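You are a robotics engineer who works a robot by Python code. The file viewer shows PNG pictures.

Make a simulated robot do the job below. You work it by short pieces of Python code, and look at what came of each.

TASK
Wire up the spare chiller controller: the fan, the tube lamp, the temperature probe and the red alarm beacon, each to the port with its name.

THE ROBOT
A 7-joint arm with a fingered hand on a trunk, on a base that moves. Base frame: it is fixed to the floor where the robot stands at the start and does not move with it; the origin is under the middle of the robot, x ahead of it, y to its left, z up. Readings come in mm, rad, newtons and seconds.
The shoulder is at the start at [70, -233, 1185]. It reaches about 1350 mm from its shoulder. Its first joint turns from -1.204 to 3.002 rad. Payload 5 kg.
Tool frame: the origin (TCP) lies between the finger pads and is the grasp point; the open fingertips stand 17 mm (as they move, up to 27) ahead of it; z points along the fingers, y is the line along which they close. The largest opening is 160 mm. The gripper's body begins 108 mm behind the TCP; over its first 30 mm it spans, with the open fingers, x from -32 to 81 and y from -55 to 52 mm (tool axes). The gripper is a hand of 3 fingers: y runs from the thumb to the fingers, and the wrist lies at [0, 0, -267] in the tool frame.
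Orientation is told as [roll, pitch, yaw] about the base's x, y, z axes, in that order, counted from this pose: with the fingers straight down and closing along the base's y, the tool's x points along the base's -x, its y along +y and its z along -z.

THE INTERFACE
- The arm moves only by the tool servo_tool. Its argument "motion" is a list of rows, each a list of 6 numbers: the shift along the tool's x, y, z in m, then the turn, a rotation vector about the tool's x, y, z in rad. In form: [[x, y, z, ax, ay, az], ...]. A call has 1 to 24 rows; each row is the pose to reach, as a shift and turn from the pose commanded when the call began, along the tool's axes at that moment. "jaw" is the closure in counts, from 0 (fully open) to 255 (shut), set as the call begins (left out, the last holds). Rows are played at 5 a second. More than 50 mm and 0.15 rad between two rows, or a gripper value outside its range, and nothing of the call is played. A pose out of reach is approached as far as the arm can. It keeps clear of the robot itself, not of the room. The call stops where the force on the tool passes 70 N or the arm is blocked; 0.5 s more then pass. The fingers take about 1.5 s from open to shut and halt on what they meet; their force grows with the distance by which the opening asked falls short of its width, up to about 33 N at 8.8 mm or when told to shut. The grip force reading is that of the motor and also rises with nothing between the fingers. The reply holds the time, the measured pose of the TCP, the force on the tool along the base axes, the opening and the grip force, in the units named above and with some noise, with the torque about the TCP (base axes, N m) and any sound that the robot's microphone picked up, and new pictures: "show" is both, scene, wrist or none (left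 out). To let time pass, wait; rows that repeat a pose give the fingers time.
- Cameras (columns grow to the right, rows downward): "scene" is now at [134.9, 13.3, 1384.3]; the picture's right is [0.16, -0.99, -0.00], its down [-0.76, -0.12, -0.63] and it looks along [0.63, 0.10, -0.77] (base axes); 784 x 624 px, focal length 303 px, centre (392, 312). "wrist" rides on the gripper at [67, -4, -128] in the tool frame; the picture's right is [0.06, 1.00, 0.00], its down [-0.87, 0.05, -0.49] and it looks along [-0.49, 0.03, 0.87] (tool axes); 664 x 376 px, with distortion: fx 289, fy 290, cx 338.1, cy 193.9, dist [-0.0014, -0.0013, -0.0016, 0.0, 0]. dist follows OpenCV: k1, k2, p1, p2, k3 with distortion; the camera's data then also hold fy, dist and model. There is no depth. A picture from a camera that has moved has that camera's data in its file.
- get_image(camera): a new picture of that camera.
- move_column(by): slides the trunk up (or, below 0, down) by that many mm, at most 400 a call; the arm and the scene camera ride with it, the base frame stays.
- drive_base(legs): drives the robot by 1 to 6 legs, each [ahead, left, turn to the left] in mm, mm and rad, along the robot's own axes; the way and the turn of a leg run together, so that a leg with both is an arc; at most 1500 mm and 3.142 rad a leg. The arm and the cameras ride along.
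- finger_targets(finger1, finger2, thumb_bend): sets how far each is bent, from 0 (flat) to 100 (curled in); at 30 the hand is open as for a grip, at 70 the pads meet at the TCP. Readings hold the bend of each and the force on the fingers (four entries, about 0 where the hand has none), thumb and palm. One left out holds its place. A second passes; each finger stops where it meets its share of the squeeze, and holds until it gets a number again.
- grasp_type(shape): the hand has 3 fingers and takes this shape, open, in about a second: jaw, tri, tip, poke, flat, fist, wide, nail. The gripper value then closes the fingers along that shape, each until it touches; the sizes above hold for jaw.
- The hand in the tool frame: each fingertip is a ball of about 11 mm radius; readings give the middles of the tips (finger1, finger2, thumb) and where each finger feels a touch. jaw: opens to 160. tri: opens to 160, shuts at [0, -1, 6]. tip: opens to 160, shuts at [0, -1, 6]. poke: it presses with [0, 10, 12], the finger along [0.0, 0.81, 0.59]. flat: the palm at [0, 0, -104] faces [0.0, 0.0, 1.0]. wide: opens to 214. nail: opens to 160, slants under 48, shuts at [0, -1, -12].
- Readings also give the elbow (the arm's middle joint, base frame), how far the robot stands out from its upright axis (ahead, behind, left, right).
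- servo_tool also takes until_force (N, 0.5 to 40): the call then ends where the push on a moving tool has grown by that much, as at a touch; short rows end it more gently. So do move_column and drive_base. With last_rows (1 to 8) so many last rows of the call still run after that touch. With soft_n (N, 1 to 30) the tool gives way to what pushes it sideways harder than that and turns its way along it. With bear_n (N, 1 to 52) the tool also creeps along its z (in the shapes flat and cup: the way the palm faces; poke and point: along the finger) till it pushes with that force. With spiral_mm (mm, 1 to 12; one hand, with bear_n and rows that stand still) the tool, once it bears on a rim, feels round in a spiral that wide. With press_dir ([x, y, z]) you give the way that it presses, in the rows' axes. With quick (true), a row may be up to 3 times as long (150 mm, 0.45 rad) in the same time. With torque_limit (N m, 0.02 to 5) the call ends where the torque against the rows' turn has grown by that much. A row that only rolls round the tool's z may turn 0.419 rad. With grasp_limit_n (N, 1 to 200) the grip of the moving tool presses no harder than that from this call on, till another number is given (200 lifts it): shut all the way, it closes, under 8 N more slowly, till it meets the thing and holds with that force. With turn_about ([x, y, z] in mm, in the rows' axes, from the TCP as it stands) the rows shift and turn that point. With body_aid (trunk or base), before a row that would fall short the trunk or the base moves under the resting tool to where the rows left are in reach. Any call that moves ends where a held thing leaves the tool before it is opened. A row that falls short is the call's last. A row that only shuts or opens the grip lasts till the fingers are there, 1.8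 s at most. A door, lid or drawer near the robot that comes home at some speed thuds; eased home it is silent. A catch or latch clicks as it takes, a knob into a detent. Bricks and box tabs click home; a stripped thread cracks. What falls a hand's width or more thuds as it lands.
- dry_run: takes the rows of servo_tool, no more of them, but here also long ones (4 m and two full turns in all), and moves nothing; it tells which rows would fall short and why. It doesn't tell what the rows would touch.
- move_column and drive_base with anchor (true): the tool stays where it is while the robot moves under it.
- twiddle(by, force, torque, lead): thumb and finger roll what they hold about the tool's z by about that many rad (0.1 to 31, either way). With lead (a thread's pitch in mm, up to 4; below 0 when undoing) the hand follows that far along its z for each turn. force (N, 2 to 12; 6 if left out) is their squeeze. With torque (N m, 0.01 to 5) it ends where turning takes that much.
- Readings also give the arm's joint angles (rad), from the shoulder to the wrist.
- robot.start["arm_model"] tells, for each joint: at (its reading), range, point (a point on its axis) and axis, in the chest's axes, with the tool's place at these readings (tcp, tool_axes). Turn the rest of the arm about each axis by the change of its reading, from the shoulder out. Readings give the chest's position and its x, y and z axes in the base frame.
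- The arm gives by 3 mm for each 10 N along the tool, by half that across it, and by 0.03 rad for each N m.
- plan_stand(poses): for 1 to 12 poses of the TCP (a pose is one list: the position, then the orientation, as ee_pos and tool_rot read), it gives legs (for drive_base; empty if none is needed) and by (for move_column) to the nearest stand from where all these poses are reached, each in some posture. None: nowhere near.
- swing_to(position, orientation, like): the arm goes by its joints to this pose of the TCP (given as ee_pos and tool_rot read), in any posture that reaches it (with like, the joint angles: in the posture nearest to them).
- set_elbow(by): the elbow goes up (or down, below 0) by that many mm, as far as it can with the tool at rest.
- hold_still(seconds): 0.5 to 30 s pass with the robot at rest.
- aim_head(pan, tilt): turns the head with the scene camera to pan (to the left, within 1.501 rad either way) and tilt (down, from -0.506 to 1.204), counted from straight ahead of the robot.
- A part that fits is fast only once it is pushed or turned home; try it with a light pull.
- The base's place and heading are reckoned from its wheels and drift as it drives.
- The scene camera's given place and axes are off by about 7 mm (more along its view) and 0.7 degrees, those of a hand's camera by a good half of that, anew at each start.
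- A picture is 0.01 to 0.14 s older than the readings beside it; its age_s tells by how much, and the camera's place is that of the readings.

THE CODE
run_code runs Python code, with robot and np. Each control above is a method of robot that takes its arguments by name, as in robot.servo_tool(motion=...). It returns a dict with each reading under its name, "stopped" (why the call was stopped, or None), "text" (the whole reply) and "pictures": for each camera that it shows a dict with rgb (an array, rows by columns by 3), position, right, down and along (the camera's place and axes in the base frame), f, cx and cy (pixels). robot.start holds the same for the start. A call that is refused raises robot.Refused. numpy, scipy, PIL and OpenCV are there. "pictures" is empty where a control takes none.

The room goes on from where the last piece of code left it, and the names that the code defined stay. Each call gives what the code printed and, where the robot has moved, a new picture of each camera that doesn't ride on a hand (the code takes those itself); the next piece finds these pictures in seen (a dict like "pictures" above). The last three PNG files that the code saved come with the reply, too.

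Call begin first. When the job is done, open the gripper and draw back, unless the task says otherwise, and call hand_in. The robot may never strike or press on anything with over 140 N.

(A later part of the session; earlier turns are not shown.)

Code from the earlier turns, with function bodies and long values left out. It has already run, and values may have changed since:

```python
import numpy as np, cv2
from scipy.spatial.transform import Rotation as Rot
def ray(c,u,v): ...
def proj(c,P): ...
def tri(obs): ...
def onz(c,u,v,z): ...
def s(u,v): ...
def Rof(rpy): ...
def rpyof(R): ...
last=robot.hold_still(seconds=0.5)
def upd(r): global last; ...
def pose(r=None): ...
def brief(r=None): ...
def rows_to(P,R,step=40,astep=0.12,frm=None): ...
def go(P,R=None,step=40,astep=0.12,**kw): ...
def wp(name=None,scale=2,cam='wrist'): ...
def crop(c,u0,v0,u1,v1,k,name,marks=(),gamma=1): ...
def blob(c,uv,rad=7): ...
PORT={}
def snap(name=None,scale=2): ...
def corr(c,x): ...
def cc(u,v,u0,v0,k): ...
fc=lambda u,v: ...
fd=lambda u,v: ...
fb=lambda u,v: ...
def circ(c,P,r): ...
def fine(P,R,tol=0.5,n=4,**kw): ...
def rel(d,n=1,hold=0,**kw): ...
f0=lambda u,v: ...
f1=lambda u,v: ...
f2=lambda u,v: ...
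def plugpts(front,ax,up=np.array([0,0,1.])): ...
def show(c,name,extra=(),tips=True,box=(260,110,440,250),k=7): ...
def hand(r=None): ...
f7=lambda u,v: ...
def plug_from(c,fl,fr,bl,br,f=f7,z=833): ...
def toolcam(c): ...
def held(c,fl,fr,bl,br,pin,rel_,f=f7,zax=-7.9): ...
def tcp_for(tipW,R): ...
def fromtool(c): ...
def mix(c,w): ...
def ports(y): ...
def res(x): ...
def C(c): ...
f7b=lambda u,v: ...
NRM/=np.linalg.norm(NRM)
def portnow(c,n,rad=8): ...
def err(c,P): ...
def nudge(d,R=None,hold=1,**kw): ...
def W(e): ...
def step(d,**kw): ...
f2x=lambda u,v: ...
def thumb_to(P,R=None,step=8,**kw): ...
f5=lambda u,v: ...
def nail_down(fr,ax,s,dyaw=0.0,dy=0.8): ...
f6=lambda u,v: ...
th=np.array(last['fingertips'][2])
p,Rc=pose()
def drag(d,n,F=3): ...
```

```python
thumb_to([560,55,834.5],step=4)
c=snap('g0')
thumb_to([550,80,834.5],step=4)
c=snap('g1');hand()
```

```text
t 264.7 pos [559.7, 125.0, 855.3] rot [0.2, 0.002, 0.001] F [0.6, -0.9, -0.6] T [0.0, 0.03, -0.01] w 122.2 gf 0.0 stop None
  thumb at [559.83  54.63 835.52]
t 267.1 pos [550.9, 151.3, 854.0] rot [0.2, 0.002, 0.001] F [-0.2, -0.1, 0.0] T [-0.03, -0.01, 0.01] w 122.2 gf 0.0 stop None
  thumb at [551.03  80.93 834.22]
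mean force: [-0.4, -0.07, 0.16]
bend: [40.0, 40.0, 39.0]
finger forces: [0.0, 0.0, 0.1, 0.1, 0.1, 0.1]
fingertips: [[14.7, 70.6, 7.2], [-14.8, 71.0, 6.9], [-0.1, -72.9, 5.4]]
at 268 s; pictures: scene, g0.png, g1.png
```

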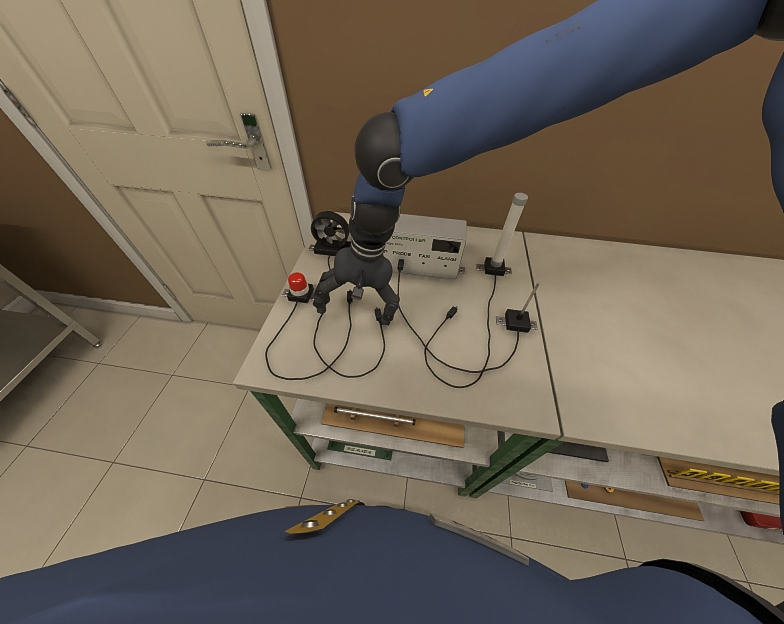

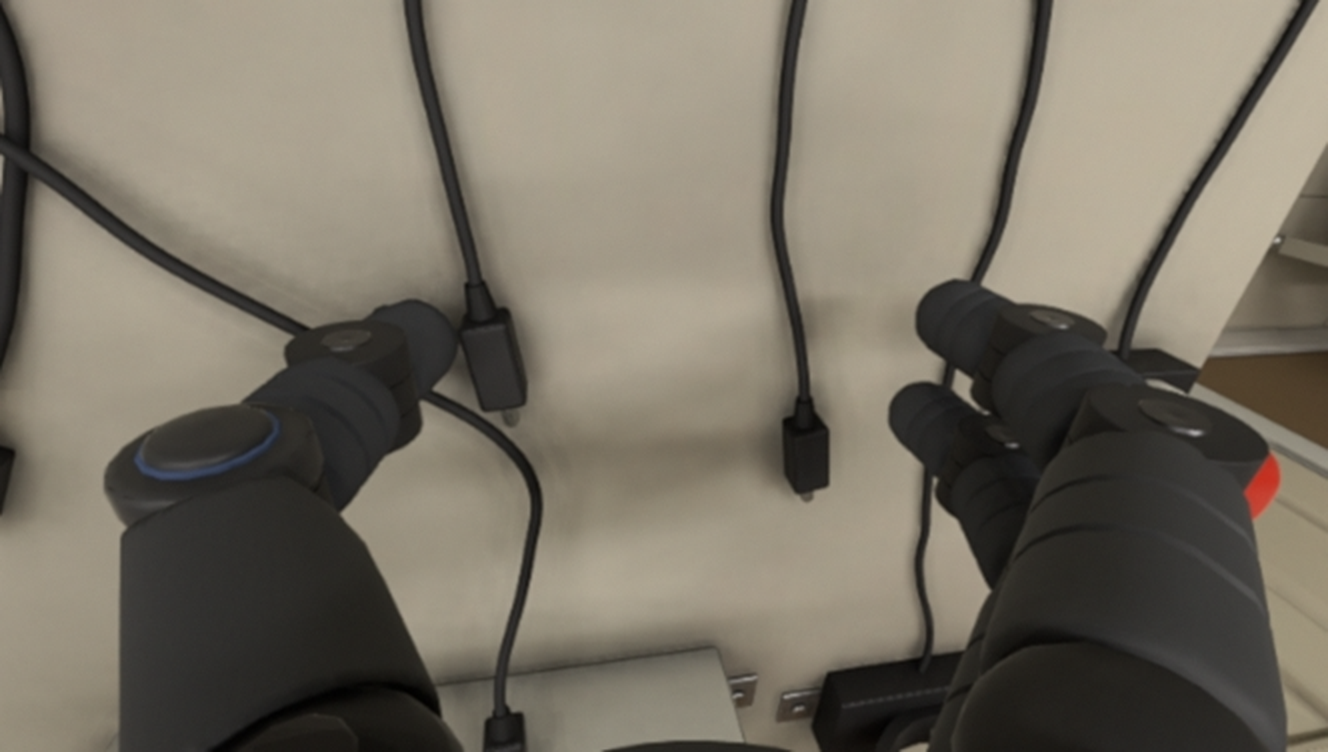

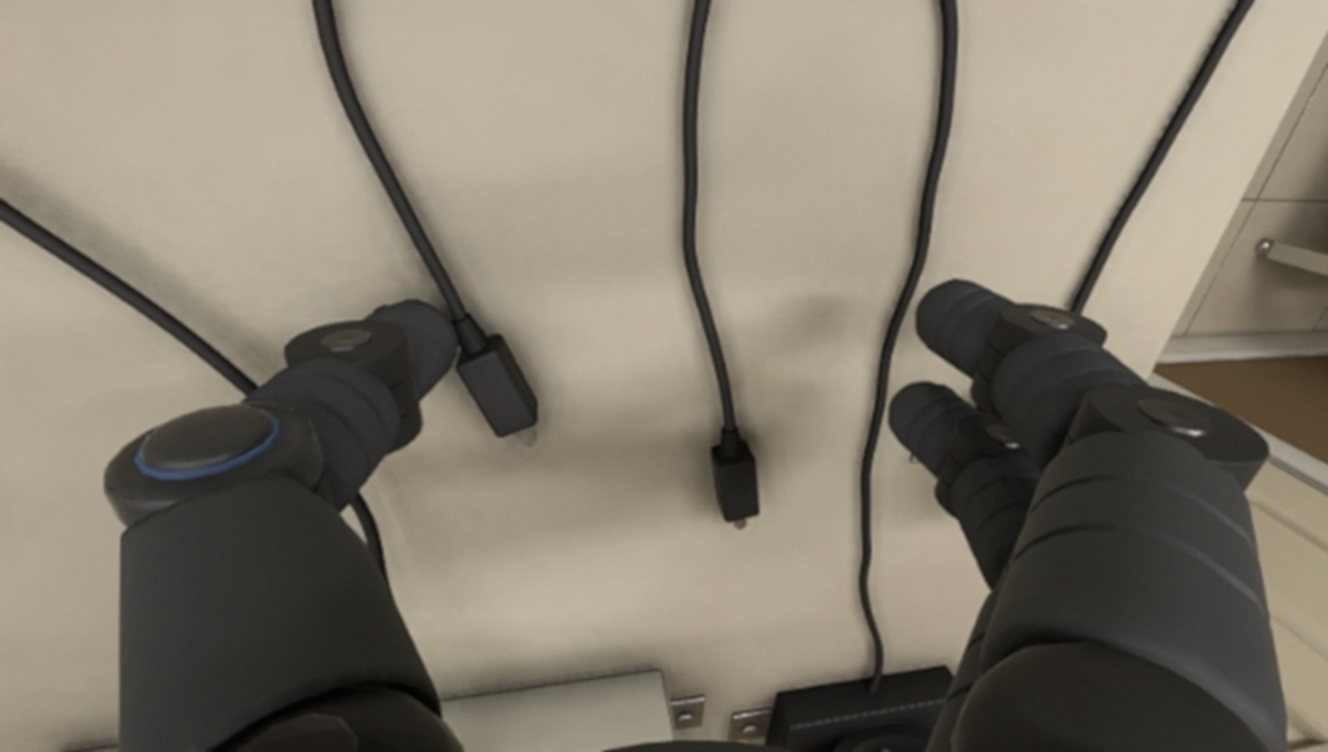

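```python
rel([0,-6,0]); rel([0,0,40],n=3)
go([580,100,890],Rof([0,0,0.3]))
upd(robot.grasp_type(shape='nail')); upd(robot.servo_tool(motion=[[0]*6]*8,jaw=212))
go([600,112,870],Rof([0,0,0.4]))
c=snap('g0');crop(c,260,40,440,180,7,'c1',gamma=.55)
```

```text
t 268.3 pos [551.3, 145.3, 853.3] rot [0.202, 0.002, 0.001] F [-0.3, 0.5, 0.3] T [-0.01, 0.01, -0.04] w 122.2 gf 0.0 stop None
t 269.4 pos [549.5, 147.0, 893.6] rot [0.202, 0.001, 0.001] F [-0.1, 0.2, -0.5] T [0.03, 0.04, -0.02] w 122.2 gf 0.0 stop None
t 270.5 pos [579.7, 98.9, 890.4] rot [-0.002, -0.001, 0.302] F [0.1, 0.1, -0.6] T [-0.02, 0.0, 0.01] w 122.2 gf 0.0 stop None
t 276.7 pos [601.1, 113.3, 869.5] rot [0.001, -0.001, 0.403] F [-0.1, -0.3, 0.4] T [0.01, -0.02, -0.04] w 28.5 gf 0.0 stop None
at 277 s; pictures: scene, g0.png, c1.png
```

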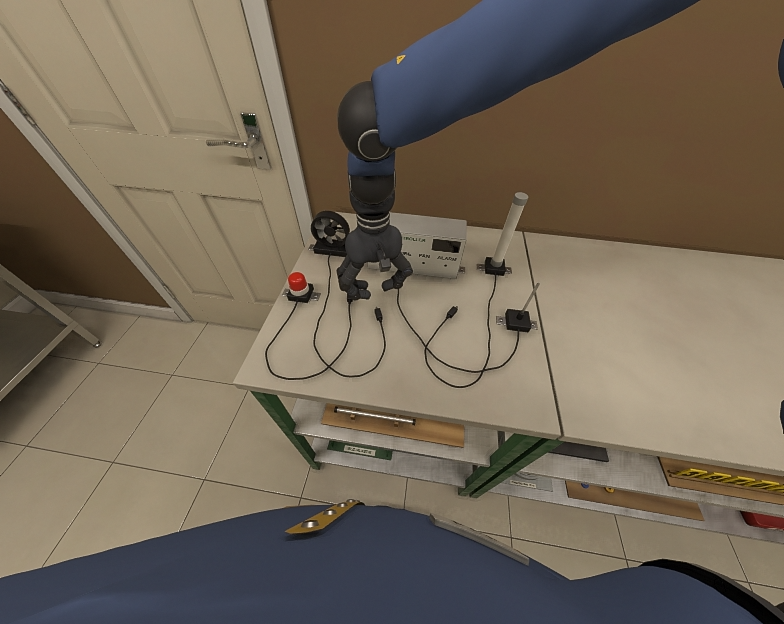

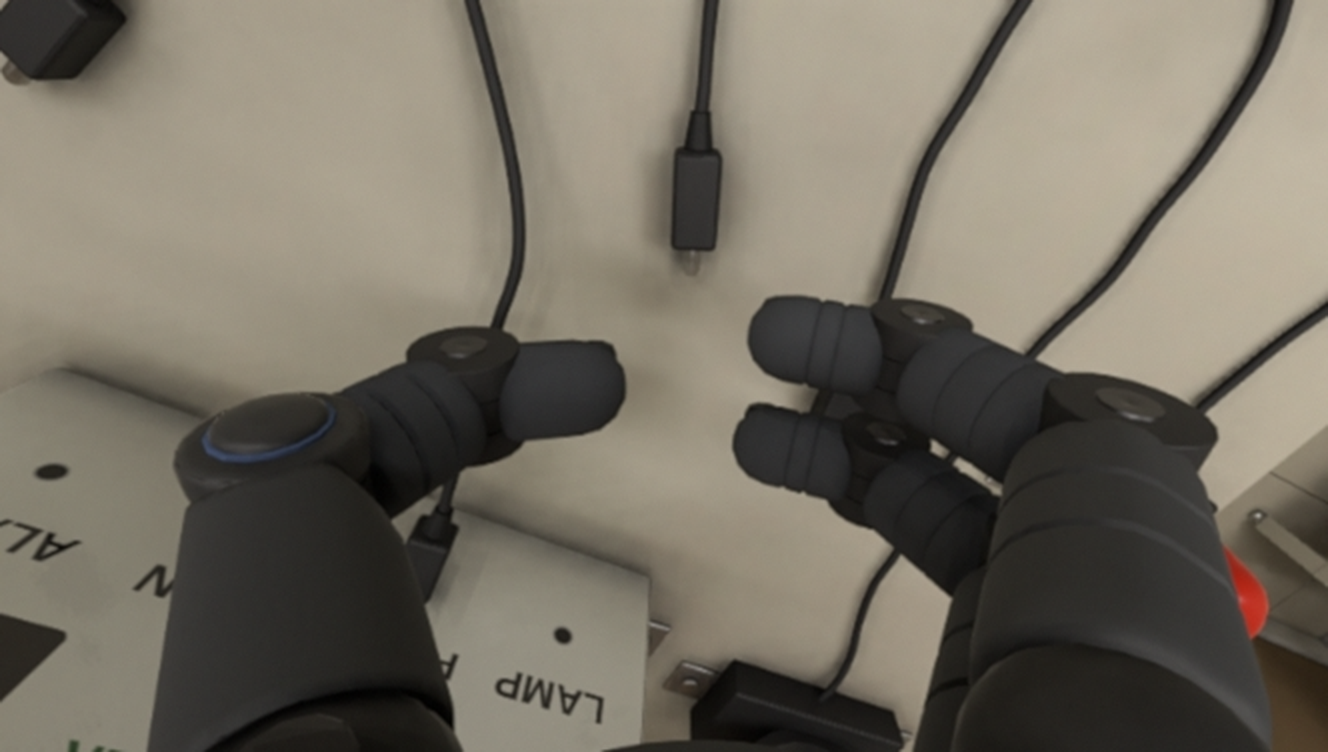

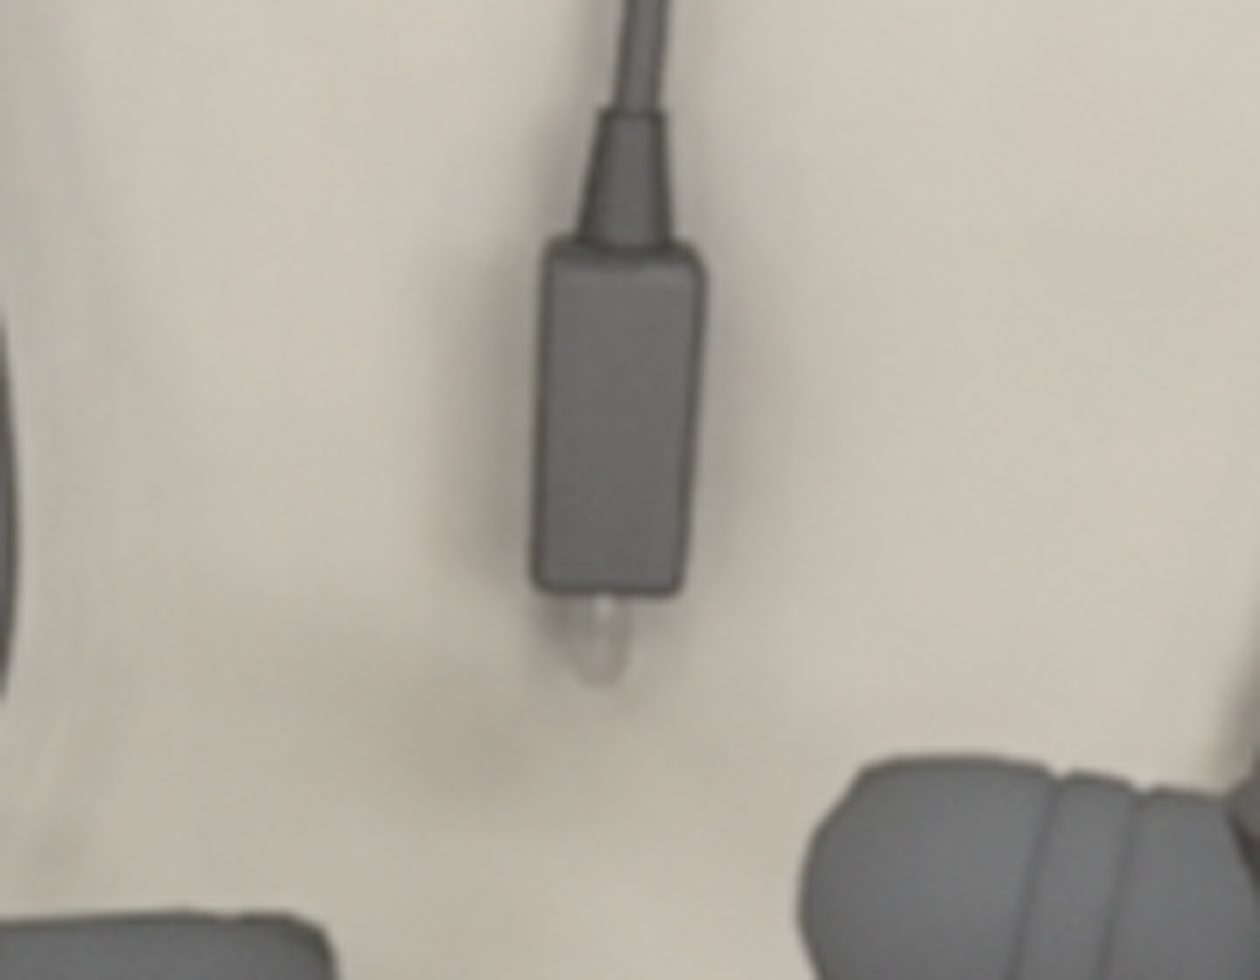

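```python
f7c=lambda u,v:cc(u,v,260,40,7)
fr,ax=plug_from(c,(530,594),(683,599),(542,247),(709,255),f=f7c)
upd(robot.servo_tool(motion=[[0]*6]*2,jaw=219))
g,R=nail_down(fr,ax,-23,0.12)
c=snap('g0')
rel([0,0,-21],n=16,until_force=2.5); hand()
c=snap('g1');show(c,'c1',tips=False)
```

```text
front [582.4  107.24 826.5 ] yaw 23.831526800465262 L 27.156305000425473 W 12.955382014142375
t 279.9 pos [560.4, 98.0, 859.8] rot [0.002, -0.005, 0.531] F [0.4, -0.3, -0.3] T [-0.01, 0.04, 0.0] w 23.0 gf 0.0 stop None
t 280.5 pos [559.5, 96.1, 837.6] rot [-0.001, 0.006, 0.539] F [-0.1, 0.4, 0.2] T [-0.04, 0.02, 0.01] w 23.0 gf 0.1 stop None
t 285.4 pos [562.3, 100.1, 818.8] rot [-0.004, -0.003, 0.54] F [-0.1, -0.8, -0.1] T [-0.01, -0.01, -0.01] w 23.0 gf 0.1 stop stopped in row 16: the force on the tool changed by as much as was asked; the commanded pose now lies on the row's line, as far along as the tool got
bend: [70.0, 70.0, 55.0]
finger forces: [0.0, 0.2, 0.0, 0.1, 0.1, 0.0]
fingertips: [[15.0, 21.9, -11.8], [-15.3, 22.0, -11.8], [-0.1, -23.5, -14.3]]
touch: [-, [-15.4, 21.9, -1.2], -]
at 286 s; pictures: scene, g0.png, g1.png, c1.png
```

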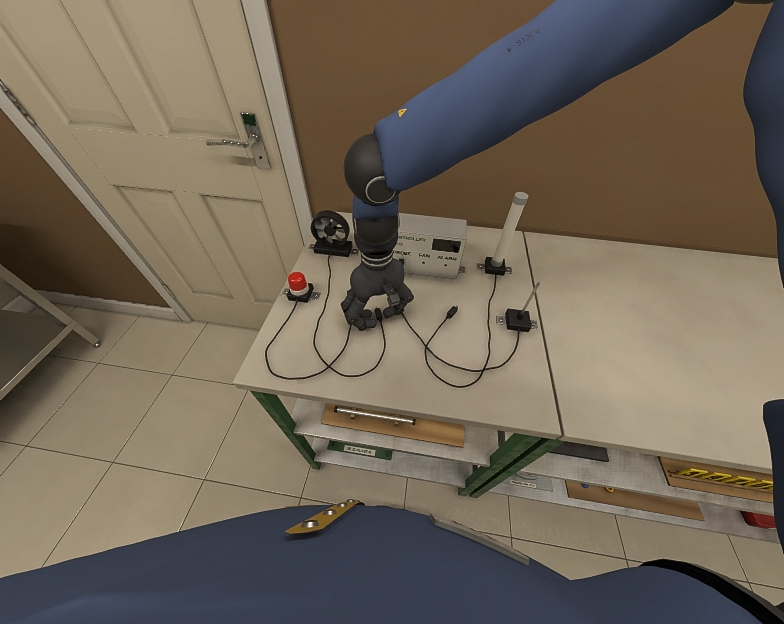

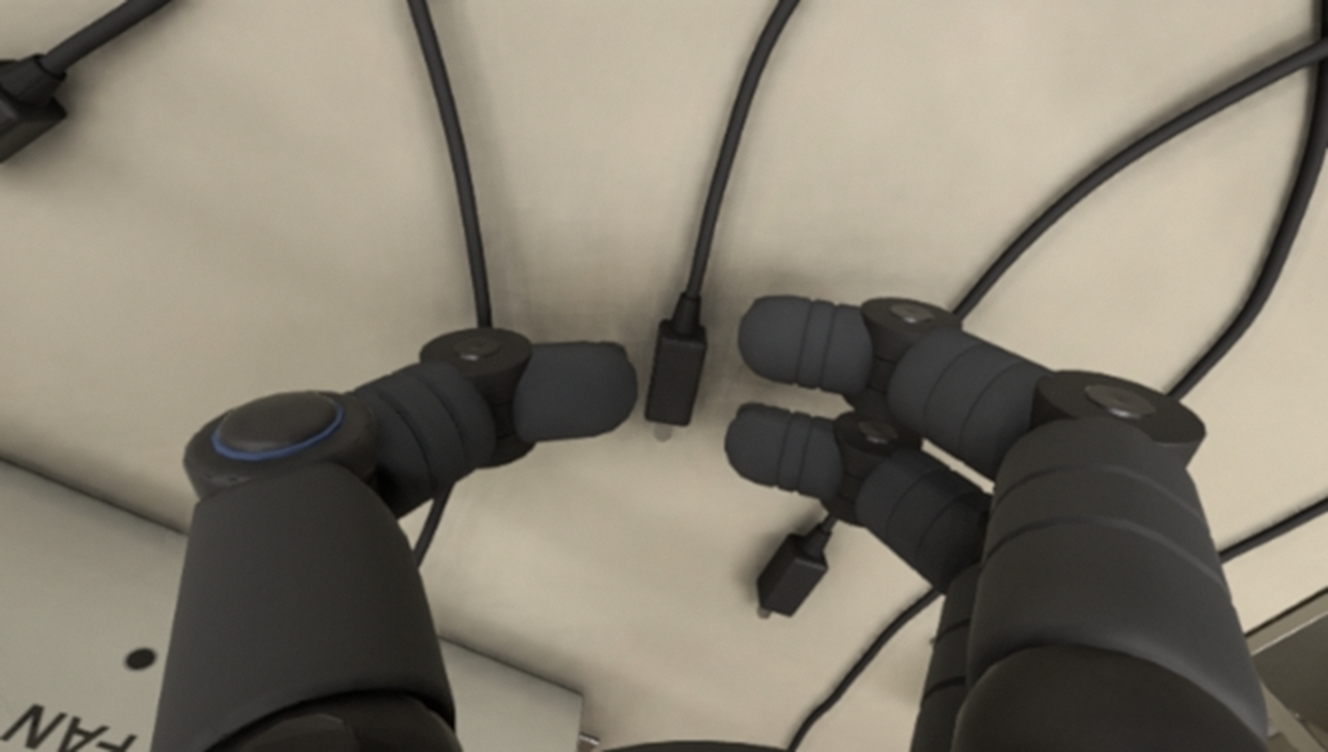

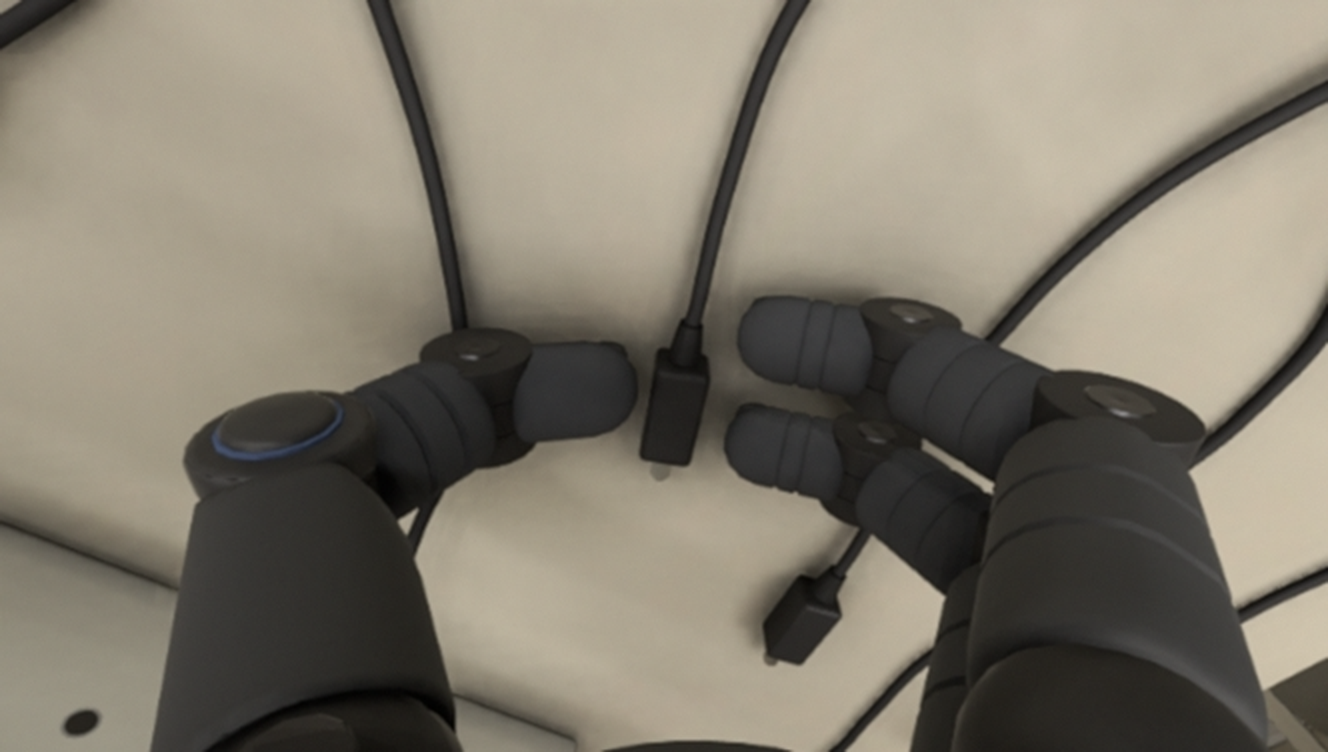

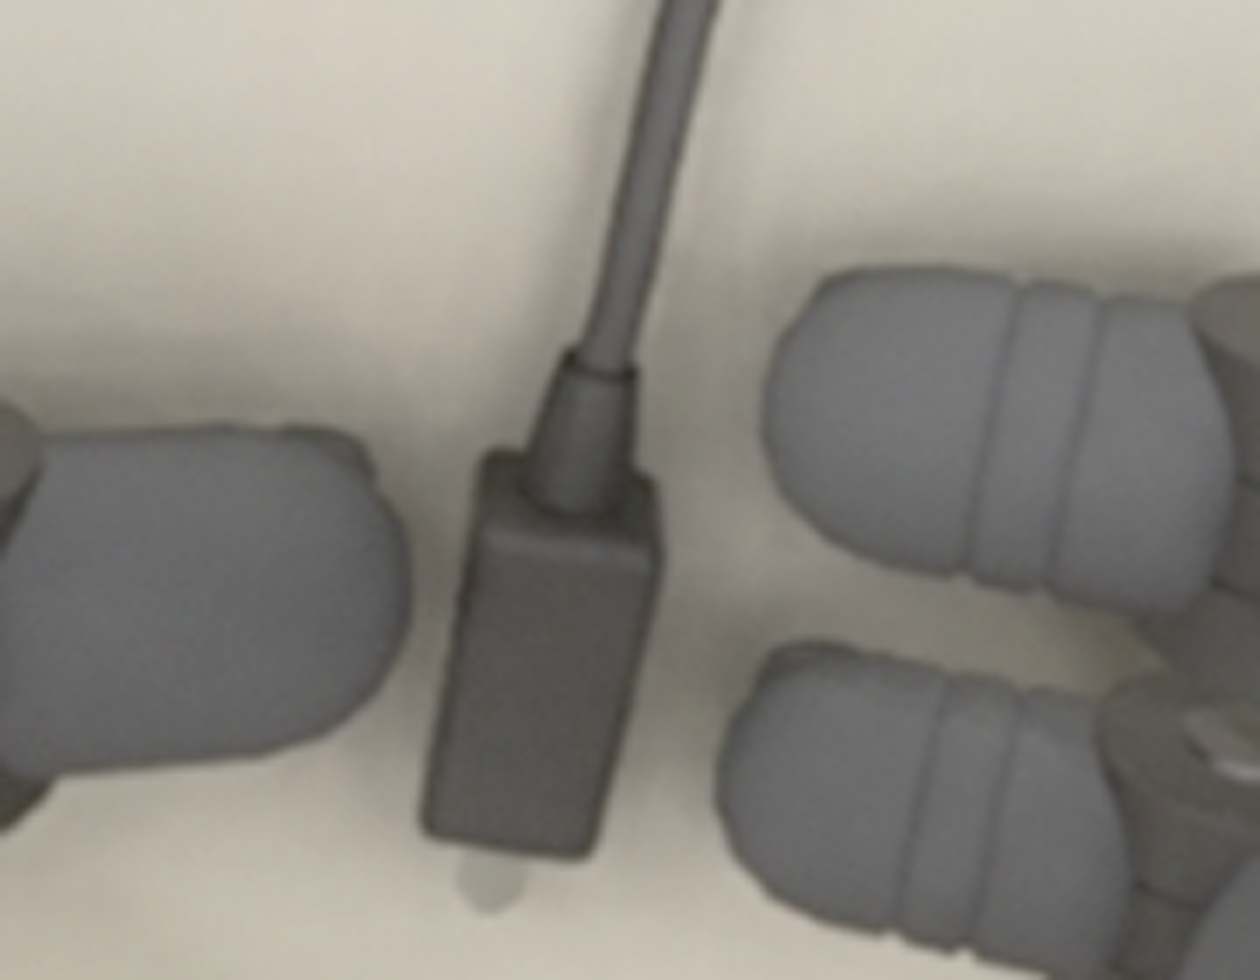

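```python
upd(robot.servo_tool(motion=[[0.002,-0.0005,-0.0003,0,0,0]]*2));brief()
c=snap();show(c,'c0',tips=False)
def pinch():
    upd(robot.servo_tool(motion=[[0]*6]*8,jaw=255,grasp_limit_n=5,bear_n=2)); brief(); hand()
    upd(robot.servo_tool(motion=[[0]*6]*3,jaw=255,grasp_limit_n=10)); brief()
    c=snap();show(c,'c1',tips=False)
    rel([0,0,30],n=6)
    c=snap(); hand(); show(c,'c2',tips=False); return c
c=pinch()
```

```text
t 286.4 pos [558.9, 98.1, 818.7] rot [-0.006, -0.003, 0.54] F [0.4, -0.5, -0.6] T [-0.01, -0.01, -0.05] w 23.0 gf 0.0 stop None
t 289.5 pos [560.3, 97.4, 819.0] rot [-0.004, -0.003, 0.54] F [-0.4, -0.3, 2.9] T [0.02, -0.01, 0.04] w 9.1 gf 5.3 stop None
mean force: [-0.48, 0.23, 1.8]
bend: [73.0, 73.0, 58.0]
finger forces: [1.9, 4.0, 0.0, 0.1, 4.0, 0.1]
fingertips: [[14.5, 13.2, -12.1], [-15.3, 14.4, -12.8], [0.5, -16.6, -13.3]]
touch: [[14.6, 8.0, -5.8], [-13.6, 8.7, -7.7], [-1.7, -7.2, -13.4]]
t 290.2 pos [560.3, 97.4, 819.1] rot [-0.004, -0.003, 0.54] F [0.3, -0.3, 0.7] T [0.02, -0.04, -0.01] w 8.6 gf 10.0 stop None
t 292.3 pos [560.0, 98.5, 847.7] rot [-0.004, -0.003, 0.54] F [0.4, -0.8, -0.2] T [0.0, -0.03, 0.04] w 8.6 gf 9.9 stop None
mean force: [0.11, -0.07, 0.04]
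bend: [73.0, 73.0, 59.0]
finger forces: [2.5, 4.5, 0.0, 0.0, 7.7, 0.1]
fingertips: [[15.3, 13.2, -12.1], [-15.3, 14.4, -12.8], [-0.5, -15.7, -13.7]]
touch: [[14.2, 5.7, -9.8], [-14.5, 6.3, -12.2], [-1.9, -7.1, -12.1]]
at 293 s; pictures: scene, c0.png, c1.png, c2.png
```

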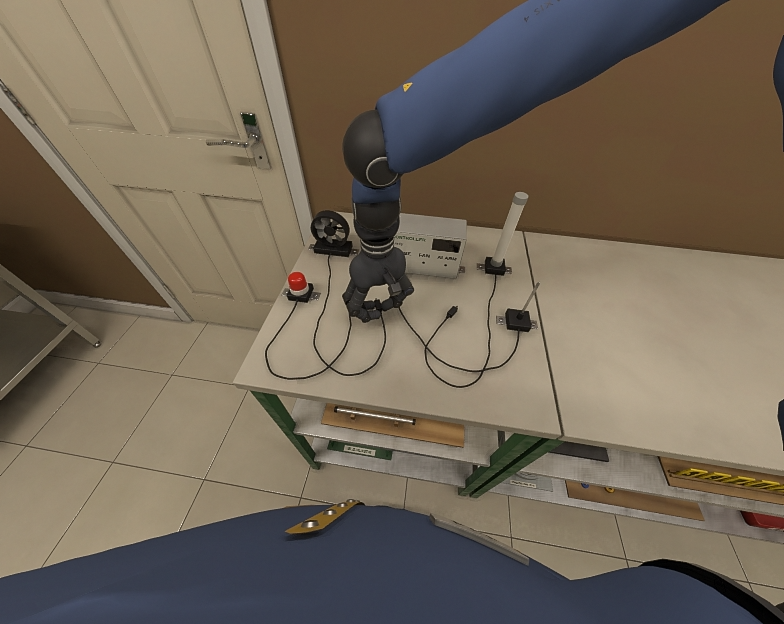

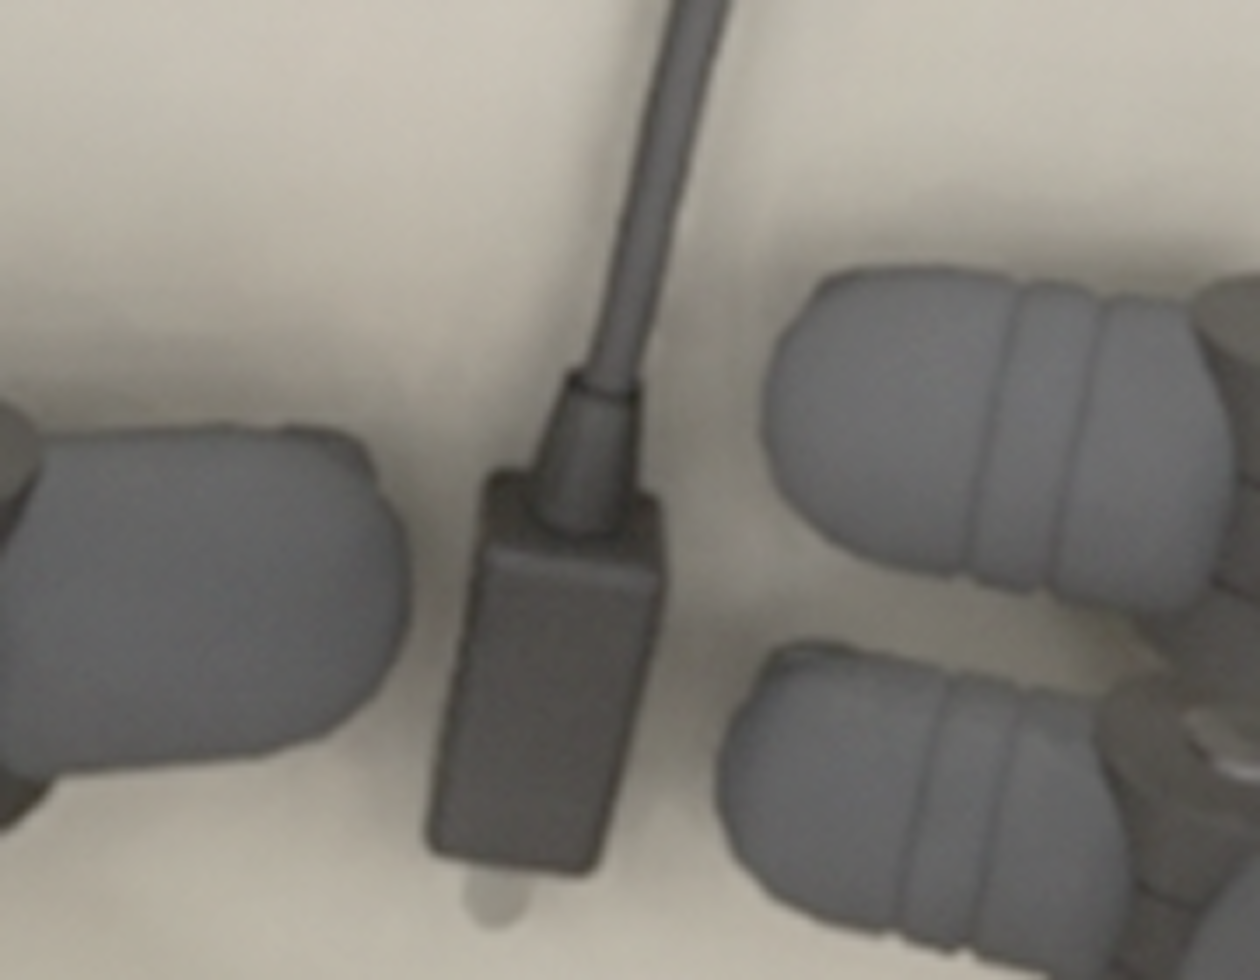

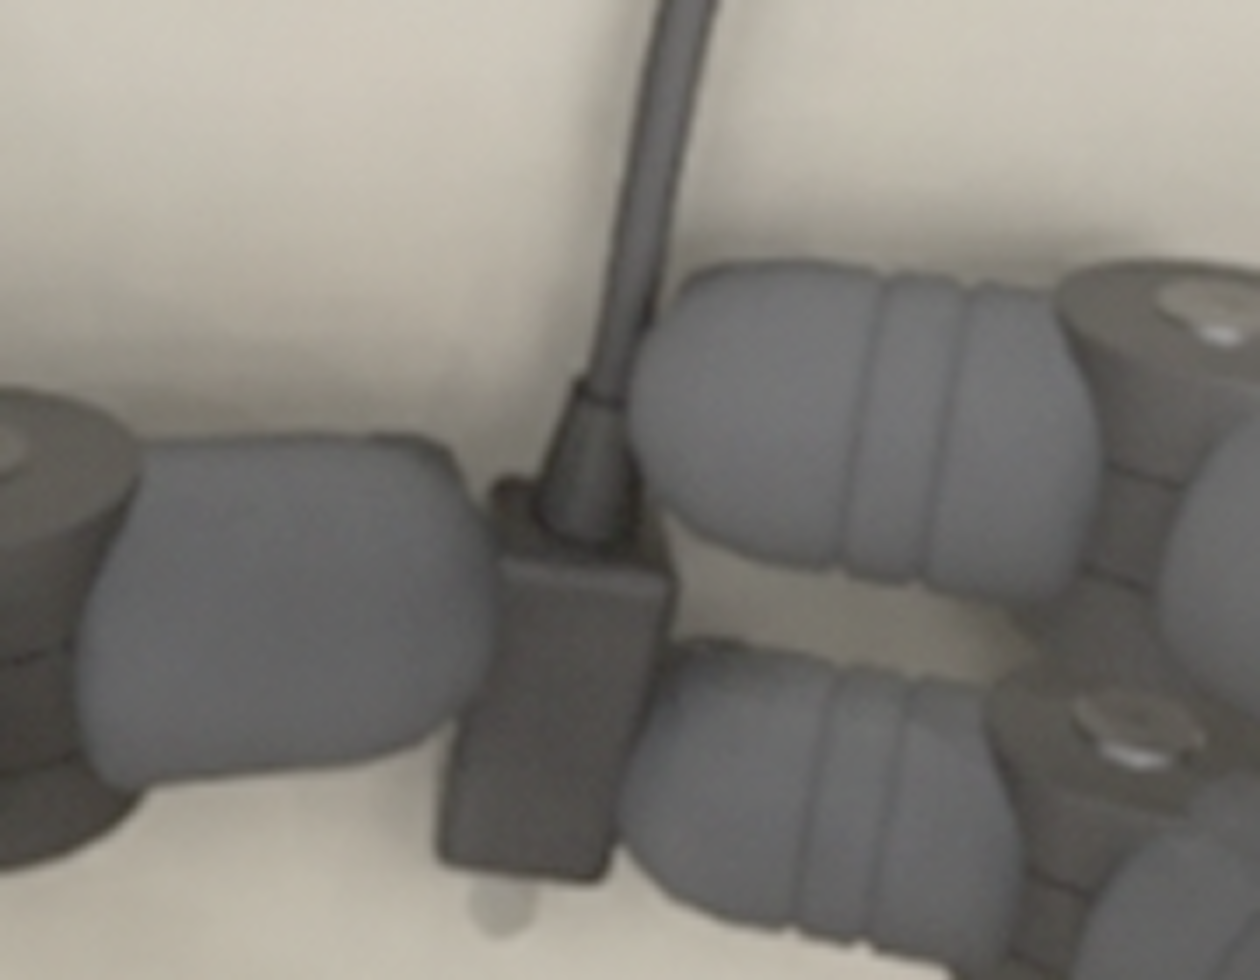

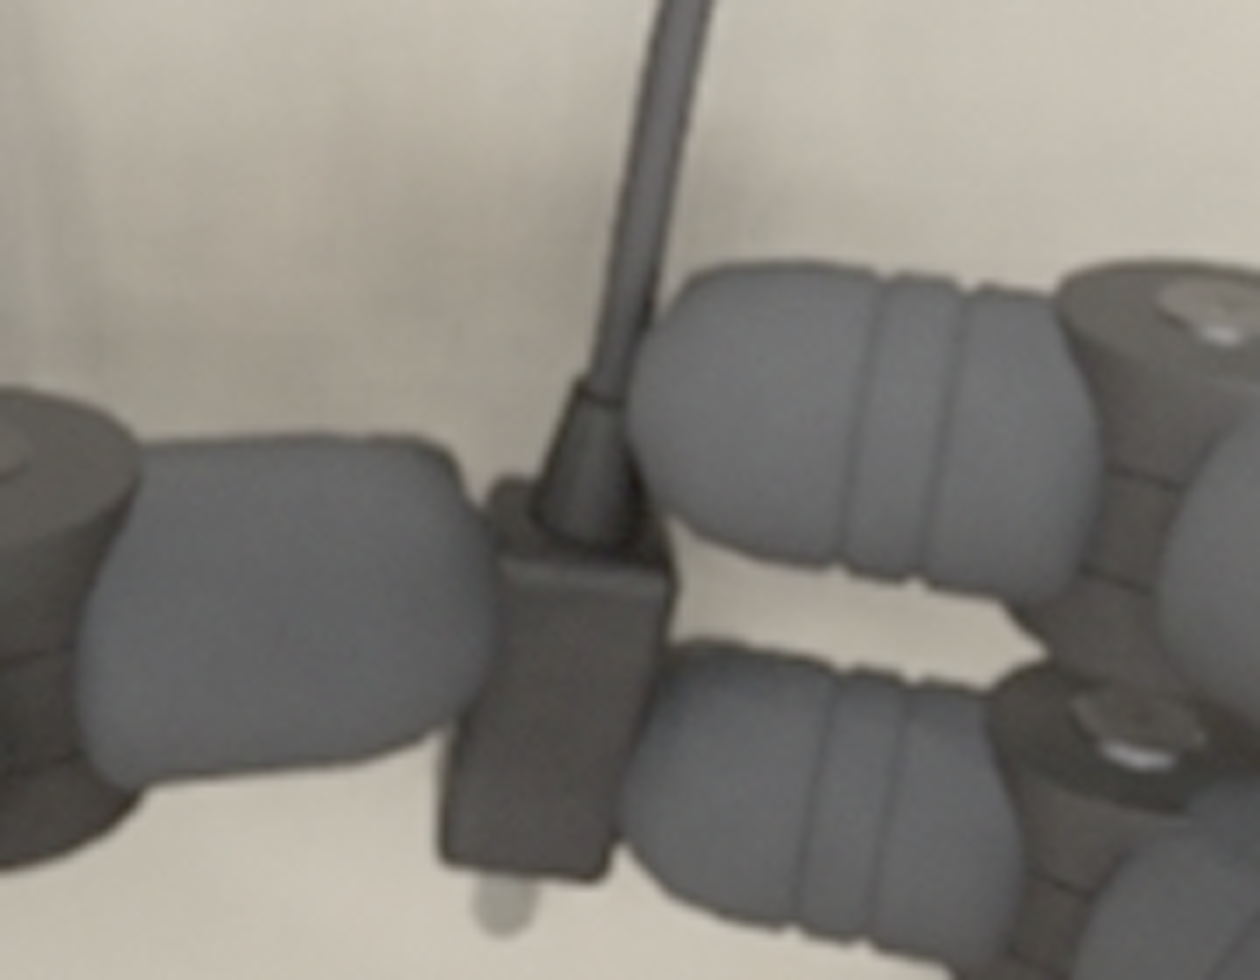

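```python
tipT,axT=held(c,(436,866),(611,885),(498,562),(678,574),(502,905),(602,385))
t=toolcam(c)
def onx(u,v,x):
    o,d=ray(t,u,v);return o+d*(x-o[0])/d[0]
for xx in(9,11):
    print('F1 knuckle',onx(*f7(1215,310),15+xx),onx(*f7(1060,300),15+xx),'F2',onx(*f7(1138,718),-15+xx),onx(*f7(990,705),-15+xx),onx(*f7(1135,808),-15+xx),onx(*f7(1100,662),-15+xx))
    print('thumb',onx(503/2,350/2,xx+1),onx(448/2,355/2,xx+1),onx(503/2,330/2,xx+1),'mid',onx(1068/2,388/2,15+xx+2),onx(1146/2,412/2,15+xx+2),onx(302/2,420/2,xx+4))
print(tipT,axT)
```

```text
front [-22.14  -2.94 -14.4 ] L 25.896473465092836 W 12.873817287476161 yaw -6.83539554525512 -6.289553501911588 pinball [-30.05  -4.3   -7.9 ] rel [13.96  0.55 -7.9 ] 44.282560055723955
F1 knuckle [ 24.    37.83 -14.9 ] [ 24.    28.22 -14.48] F2 [ -6.    38.97 -14.96] [ -6.    28.78 -14.09] [ -6.    35.95 -25.81] [-6.   38.09 -7.62]
thumb [ 10.   -41.67 -15.44] [ 10.   -52.64 -19.14] [ 10.   -44.39  -4.74] mid [ 26.    59.46 -51.87] [ 26.    67.54 -58.56] [ 13.   -65.66 -51.07]
F1 knuckle [ 26.    35.84 -20.2 ] [ 26.    26.66 -19.8 ] F2 [ -4.    37.75 -18.12] [ -4.    27.84 -17.28] [ -4.    34.82 -28.68] [ -4.    36.89 -10.98]
thumb [ 12.   -40.47 -19.45] [ 12.   -51.06 -23.02] [ 12.   -43.09  -9.11] mid [ 28.    56.36 -55.68] [ 28.    64.05 -62.05] [ 15.   -63.52 -54.01]
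[-32.34  -4.56  -7.9 ] [-0.99 -0.11 -0.  ]
at 293 s; pictures: none, as the robot has not moved
```

```python
def ins_R(roll,pitch=-0.015):
    yaw=-np.arctan2(axT[1],-axT[0])+np.arctan2(NRM[1],NRM[0])
    return Rot.from_rotvec(roll*NRM).as_matrix()@Rof([0,pitch,yaw])
def align(n,gap=6):
    es=[]
    for i in range(6):
        c=snap();Pn=portnow(c,n);e=err(c,Pn);print(Pn,e,last['ee_pos'],last['tool_rot'])
        if abs(e[1])<0.4 and abs(e[2])<0.6 and e[0]>-gap-1.5: break
        d=np.array([-gap,0,0])-e; d[1:]*=0.7
        nudge(W(d))
    show(c,'c1',[Pn,c['p']+c['R']@tipT],tips=False,box=(260,150,440,290)); return c
CUR='FAN';Ri=ins_R(0.23);print(Ri@axT)
rel([0,0,25],n=2)
go([600,20,872],Ri,step=14,astep=0.08)
go(tcp_for(PORT[CUR]-25*NRM+[0,0,3],Ri),Ri,step=14)
go(tcp_for(PORT[CUR]-12*NRM,Ri),Ri,step=7)
c=snap('g0');hand()
Pn=portnow(c,CUR);print(Pn,err(c,Pn))
show(c,'c1',[Pn,c['p']+c['R']@tipT],tips=False,box=(260,150,440,290))
```

```text
[ 1.   -0.02  0.01]
t 293.6 pos [561.9, 95.4, 873.5] rot [-0.006, -0.003, 0.54] F [-0.9, -0.6, -0.1] T [0.01, 0.01, 0.06] w 8.6 gf 10.0 stop None
t 295.4 pos [598.5, 21.9, 869.5] rot [0.233, -0.033, 0.092] F [-0.3, -0.1, 0.0] T [0.0, 0.02, 0.0] w 8.6 gf 9.7 stop None
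t 297.0 pos [664.2, 16.0, 861.4] rot [0.226, -0.045, 0.093] F [-0.1, 0.3, -0.4] T [0.04, 0.03, 0.0] w 8.6 gf 9.9 stop None
t 298.1 pos [678.3, 16.1, 854.6] rot [0.228, -0.042, 0.093] F [0.4, -0.5, -0.6] T [-0.03, 0.01, 0.01] w 8.5 gf 10.0 stop None
mean force: [-0.07, 0.13, 0.36]
bend: [73.0, 73.0, 59.0]
finger forces: [2.4, 4.7, 0.0, 0.0, 7.5, 0.1]
fingertips: [[15.3, 13.2, -12.1], [-15.3, 14.4, -12.8], [-0.5, -15.7, -13.7]]
touch: [[14.7, 5.9, -8.3], [-14.6, 6.2, -11.2], [-2.2, -6.5, -11.7]]
[722.31  11.89 863.34] [-11.36   1.02  -0.62]
at 299 s; pictures: scene, g0.png, c1.png
```

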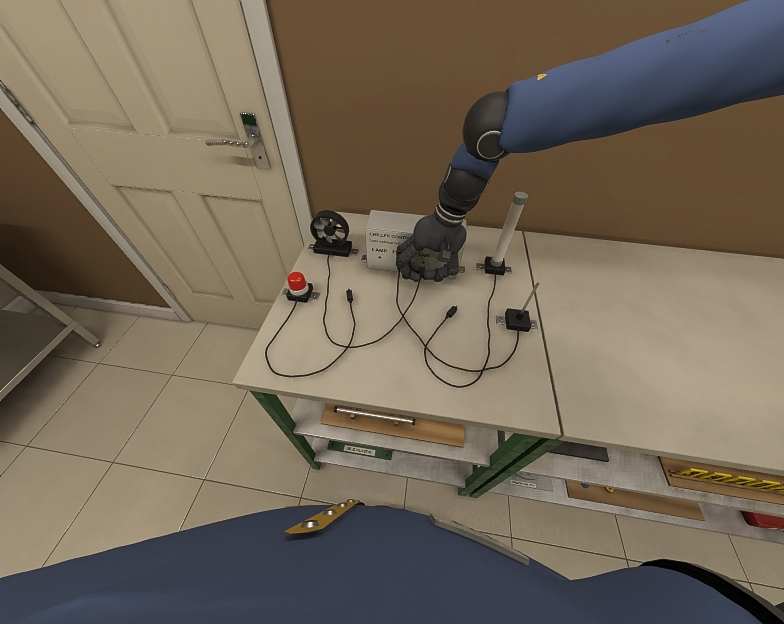

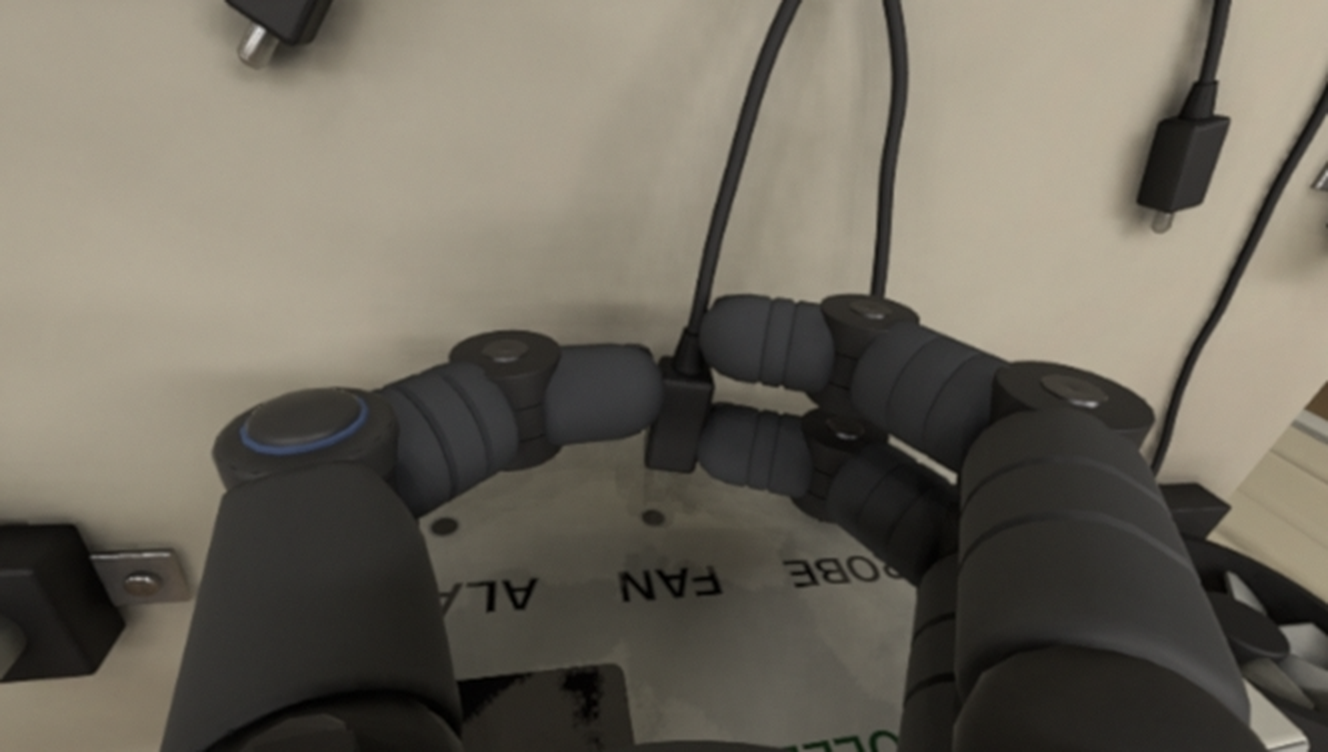

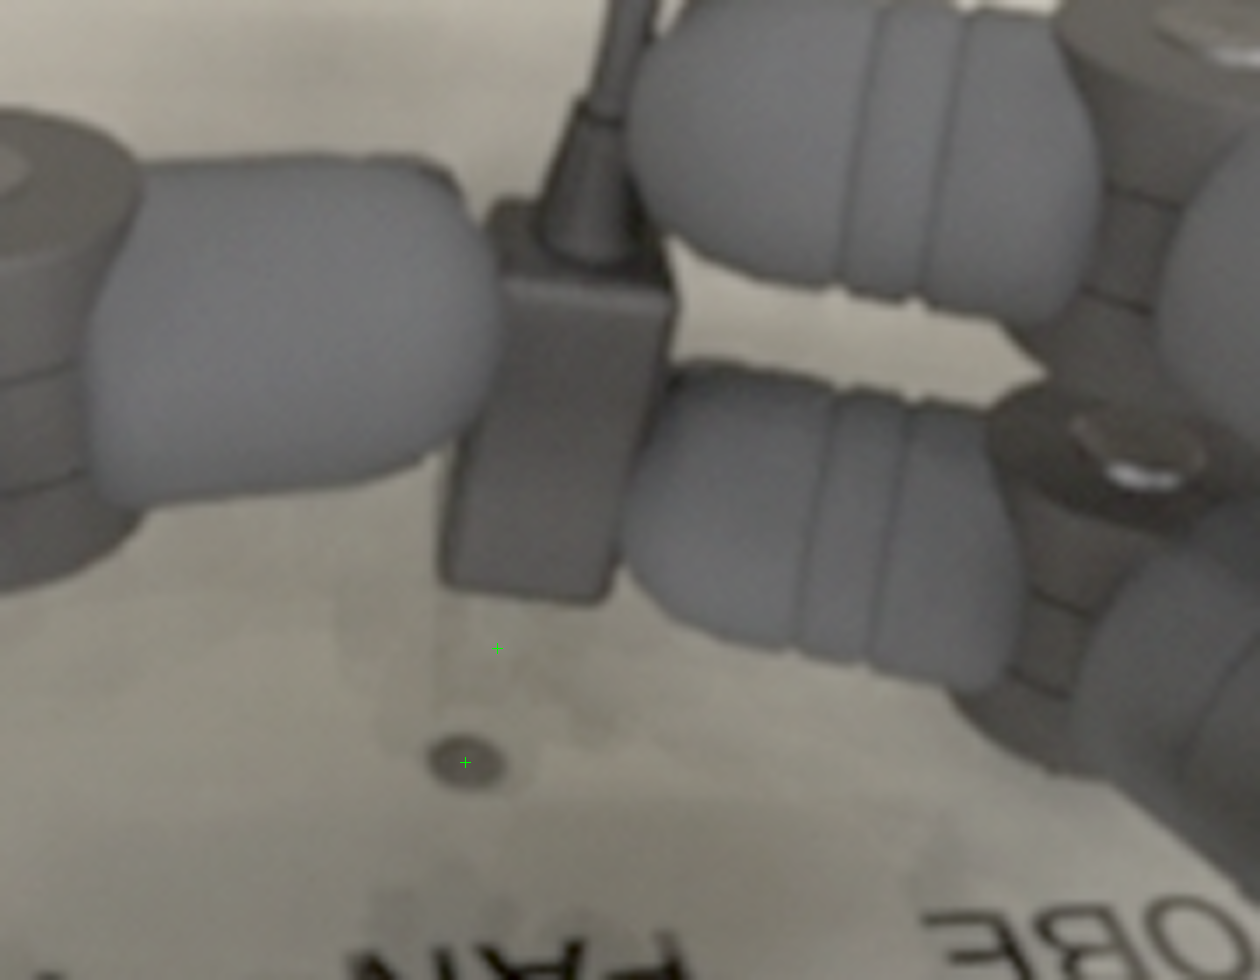

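```python
c=align(CUR)
show(c,'c0',[c['p']+c['R']@tipT],tips=False,box=(260,150,440,290))
rel(10*NRM,n=10,until_force=3); hand()
c=snap();hand();print(err(c,PORT[CUR]))
show(c,'c1',[c['p']+c['R']@tipT],tips=False,box=(260,150,440,290))
```

```text
[722.31  11.78 863.33] [-11.36   1.02  -0.61] [678.5, 16.2, 854.7] [0.228, -0.042, 0.093]
[722.32  12.03 863.8 ] [-6.35  0.35  0.82] [683.5, 15.7, 856.6] [0.228, -0.042, 0.093]
[722.33  12.92 864.09] [-5.87  0.46 -0.37] [684.0, 16.7, 855.7] [0.228, -0.042, 0.093]
[722.33  12.94 863.94] [-5.97  0.44 -0.33] [683.9, 16.7, 855.6] [0.228, -0.042, 0.093]
[722.31  11.34 864.3 ] [-5.75  0.55 -0.09] [684.1, 15.2, 856.2] [0.228, -0.042, 0.093]
[722.33  12.96 863.84] [-6.05 -0.68 -0.22] [683.8, 15.6, 855.6] [0.228, -0.042, 0.093]
t 314.0 pos [692.1, 15.2, 856.4] rot [0.228, -0.042, 0.093] F [-0.2, -0.6, -0.6] T [0.01, -0.02, 0.01] w 8.1 gf 9.6 stop stopped in row 10: the force on the tool changed by as much as was asked; the commanded pose now lies on the row's line, as far along as the tool got
bend: [74.0, 73.0, 59.0]
finger forces: [2.5, 4.2, 0.0, 0.0, 7.1, 0.0]
fingertips: [[15.2, 12.0, -13.0], [-15.3, 14.4, -12.8], [-0.5, -15.7, -13.7]]
touch: [[14.3, 3.6, -9.7], [-13.6, 5.9, -11.9], [-2.9, -6.2, -10.4]]
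mean force: [0.16, 0.03, -1.34]
bend: [74.0, 73.0, 59.0]
finger forces: [2.6, 4.2, 0.0, 0.0, 7.1, 0.0]
fingertips: [[15.2, 12.0, -13.0], [-15.3, 14.4, -12.8], [-0.5, -15.7, -13.7]]
touch: [[13.8, 3.6, -9.8], [-13.0, 5.3, -12.2], [-3.2, -6.3, -10.5]]
[ 2.25 -1.23  0.56]
at 315 s; pictures: scene, c0.png, c1.png
```

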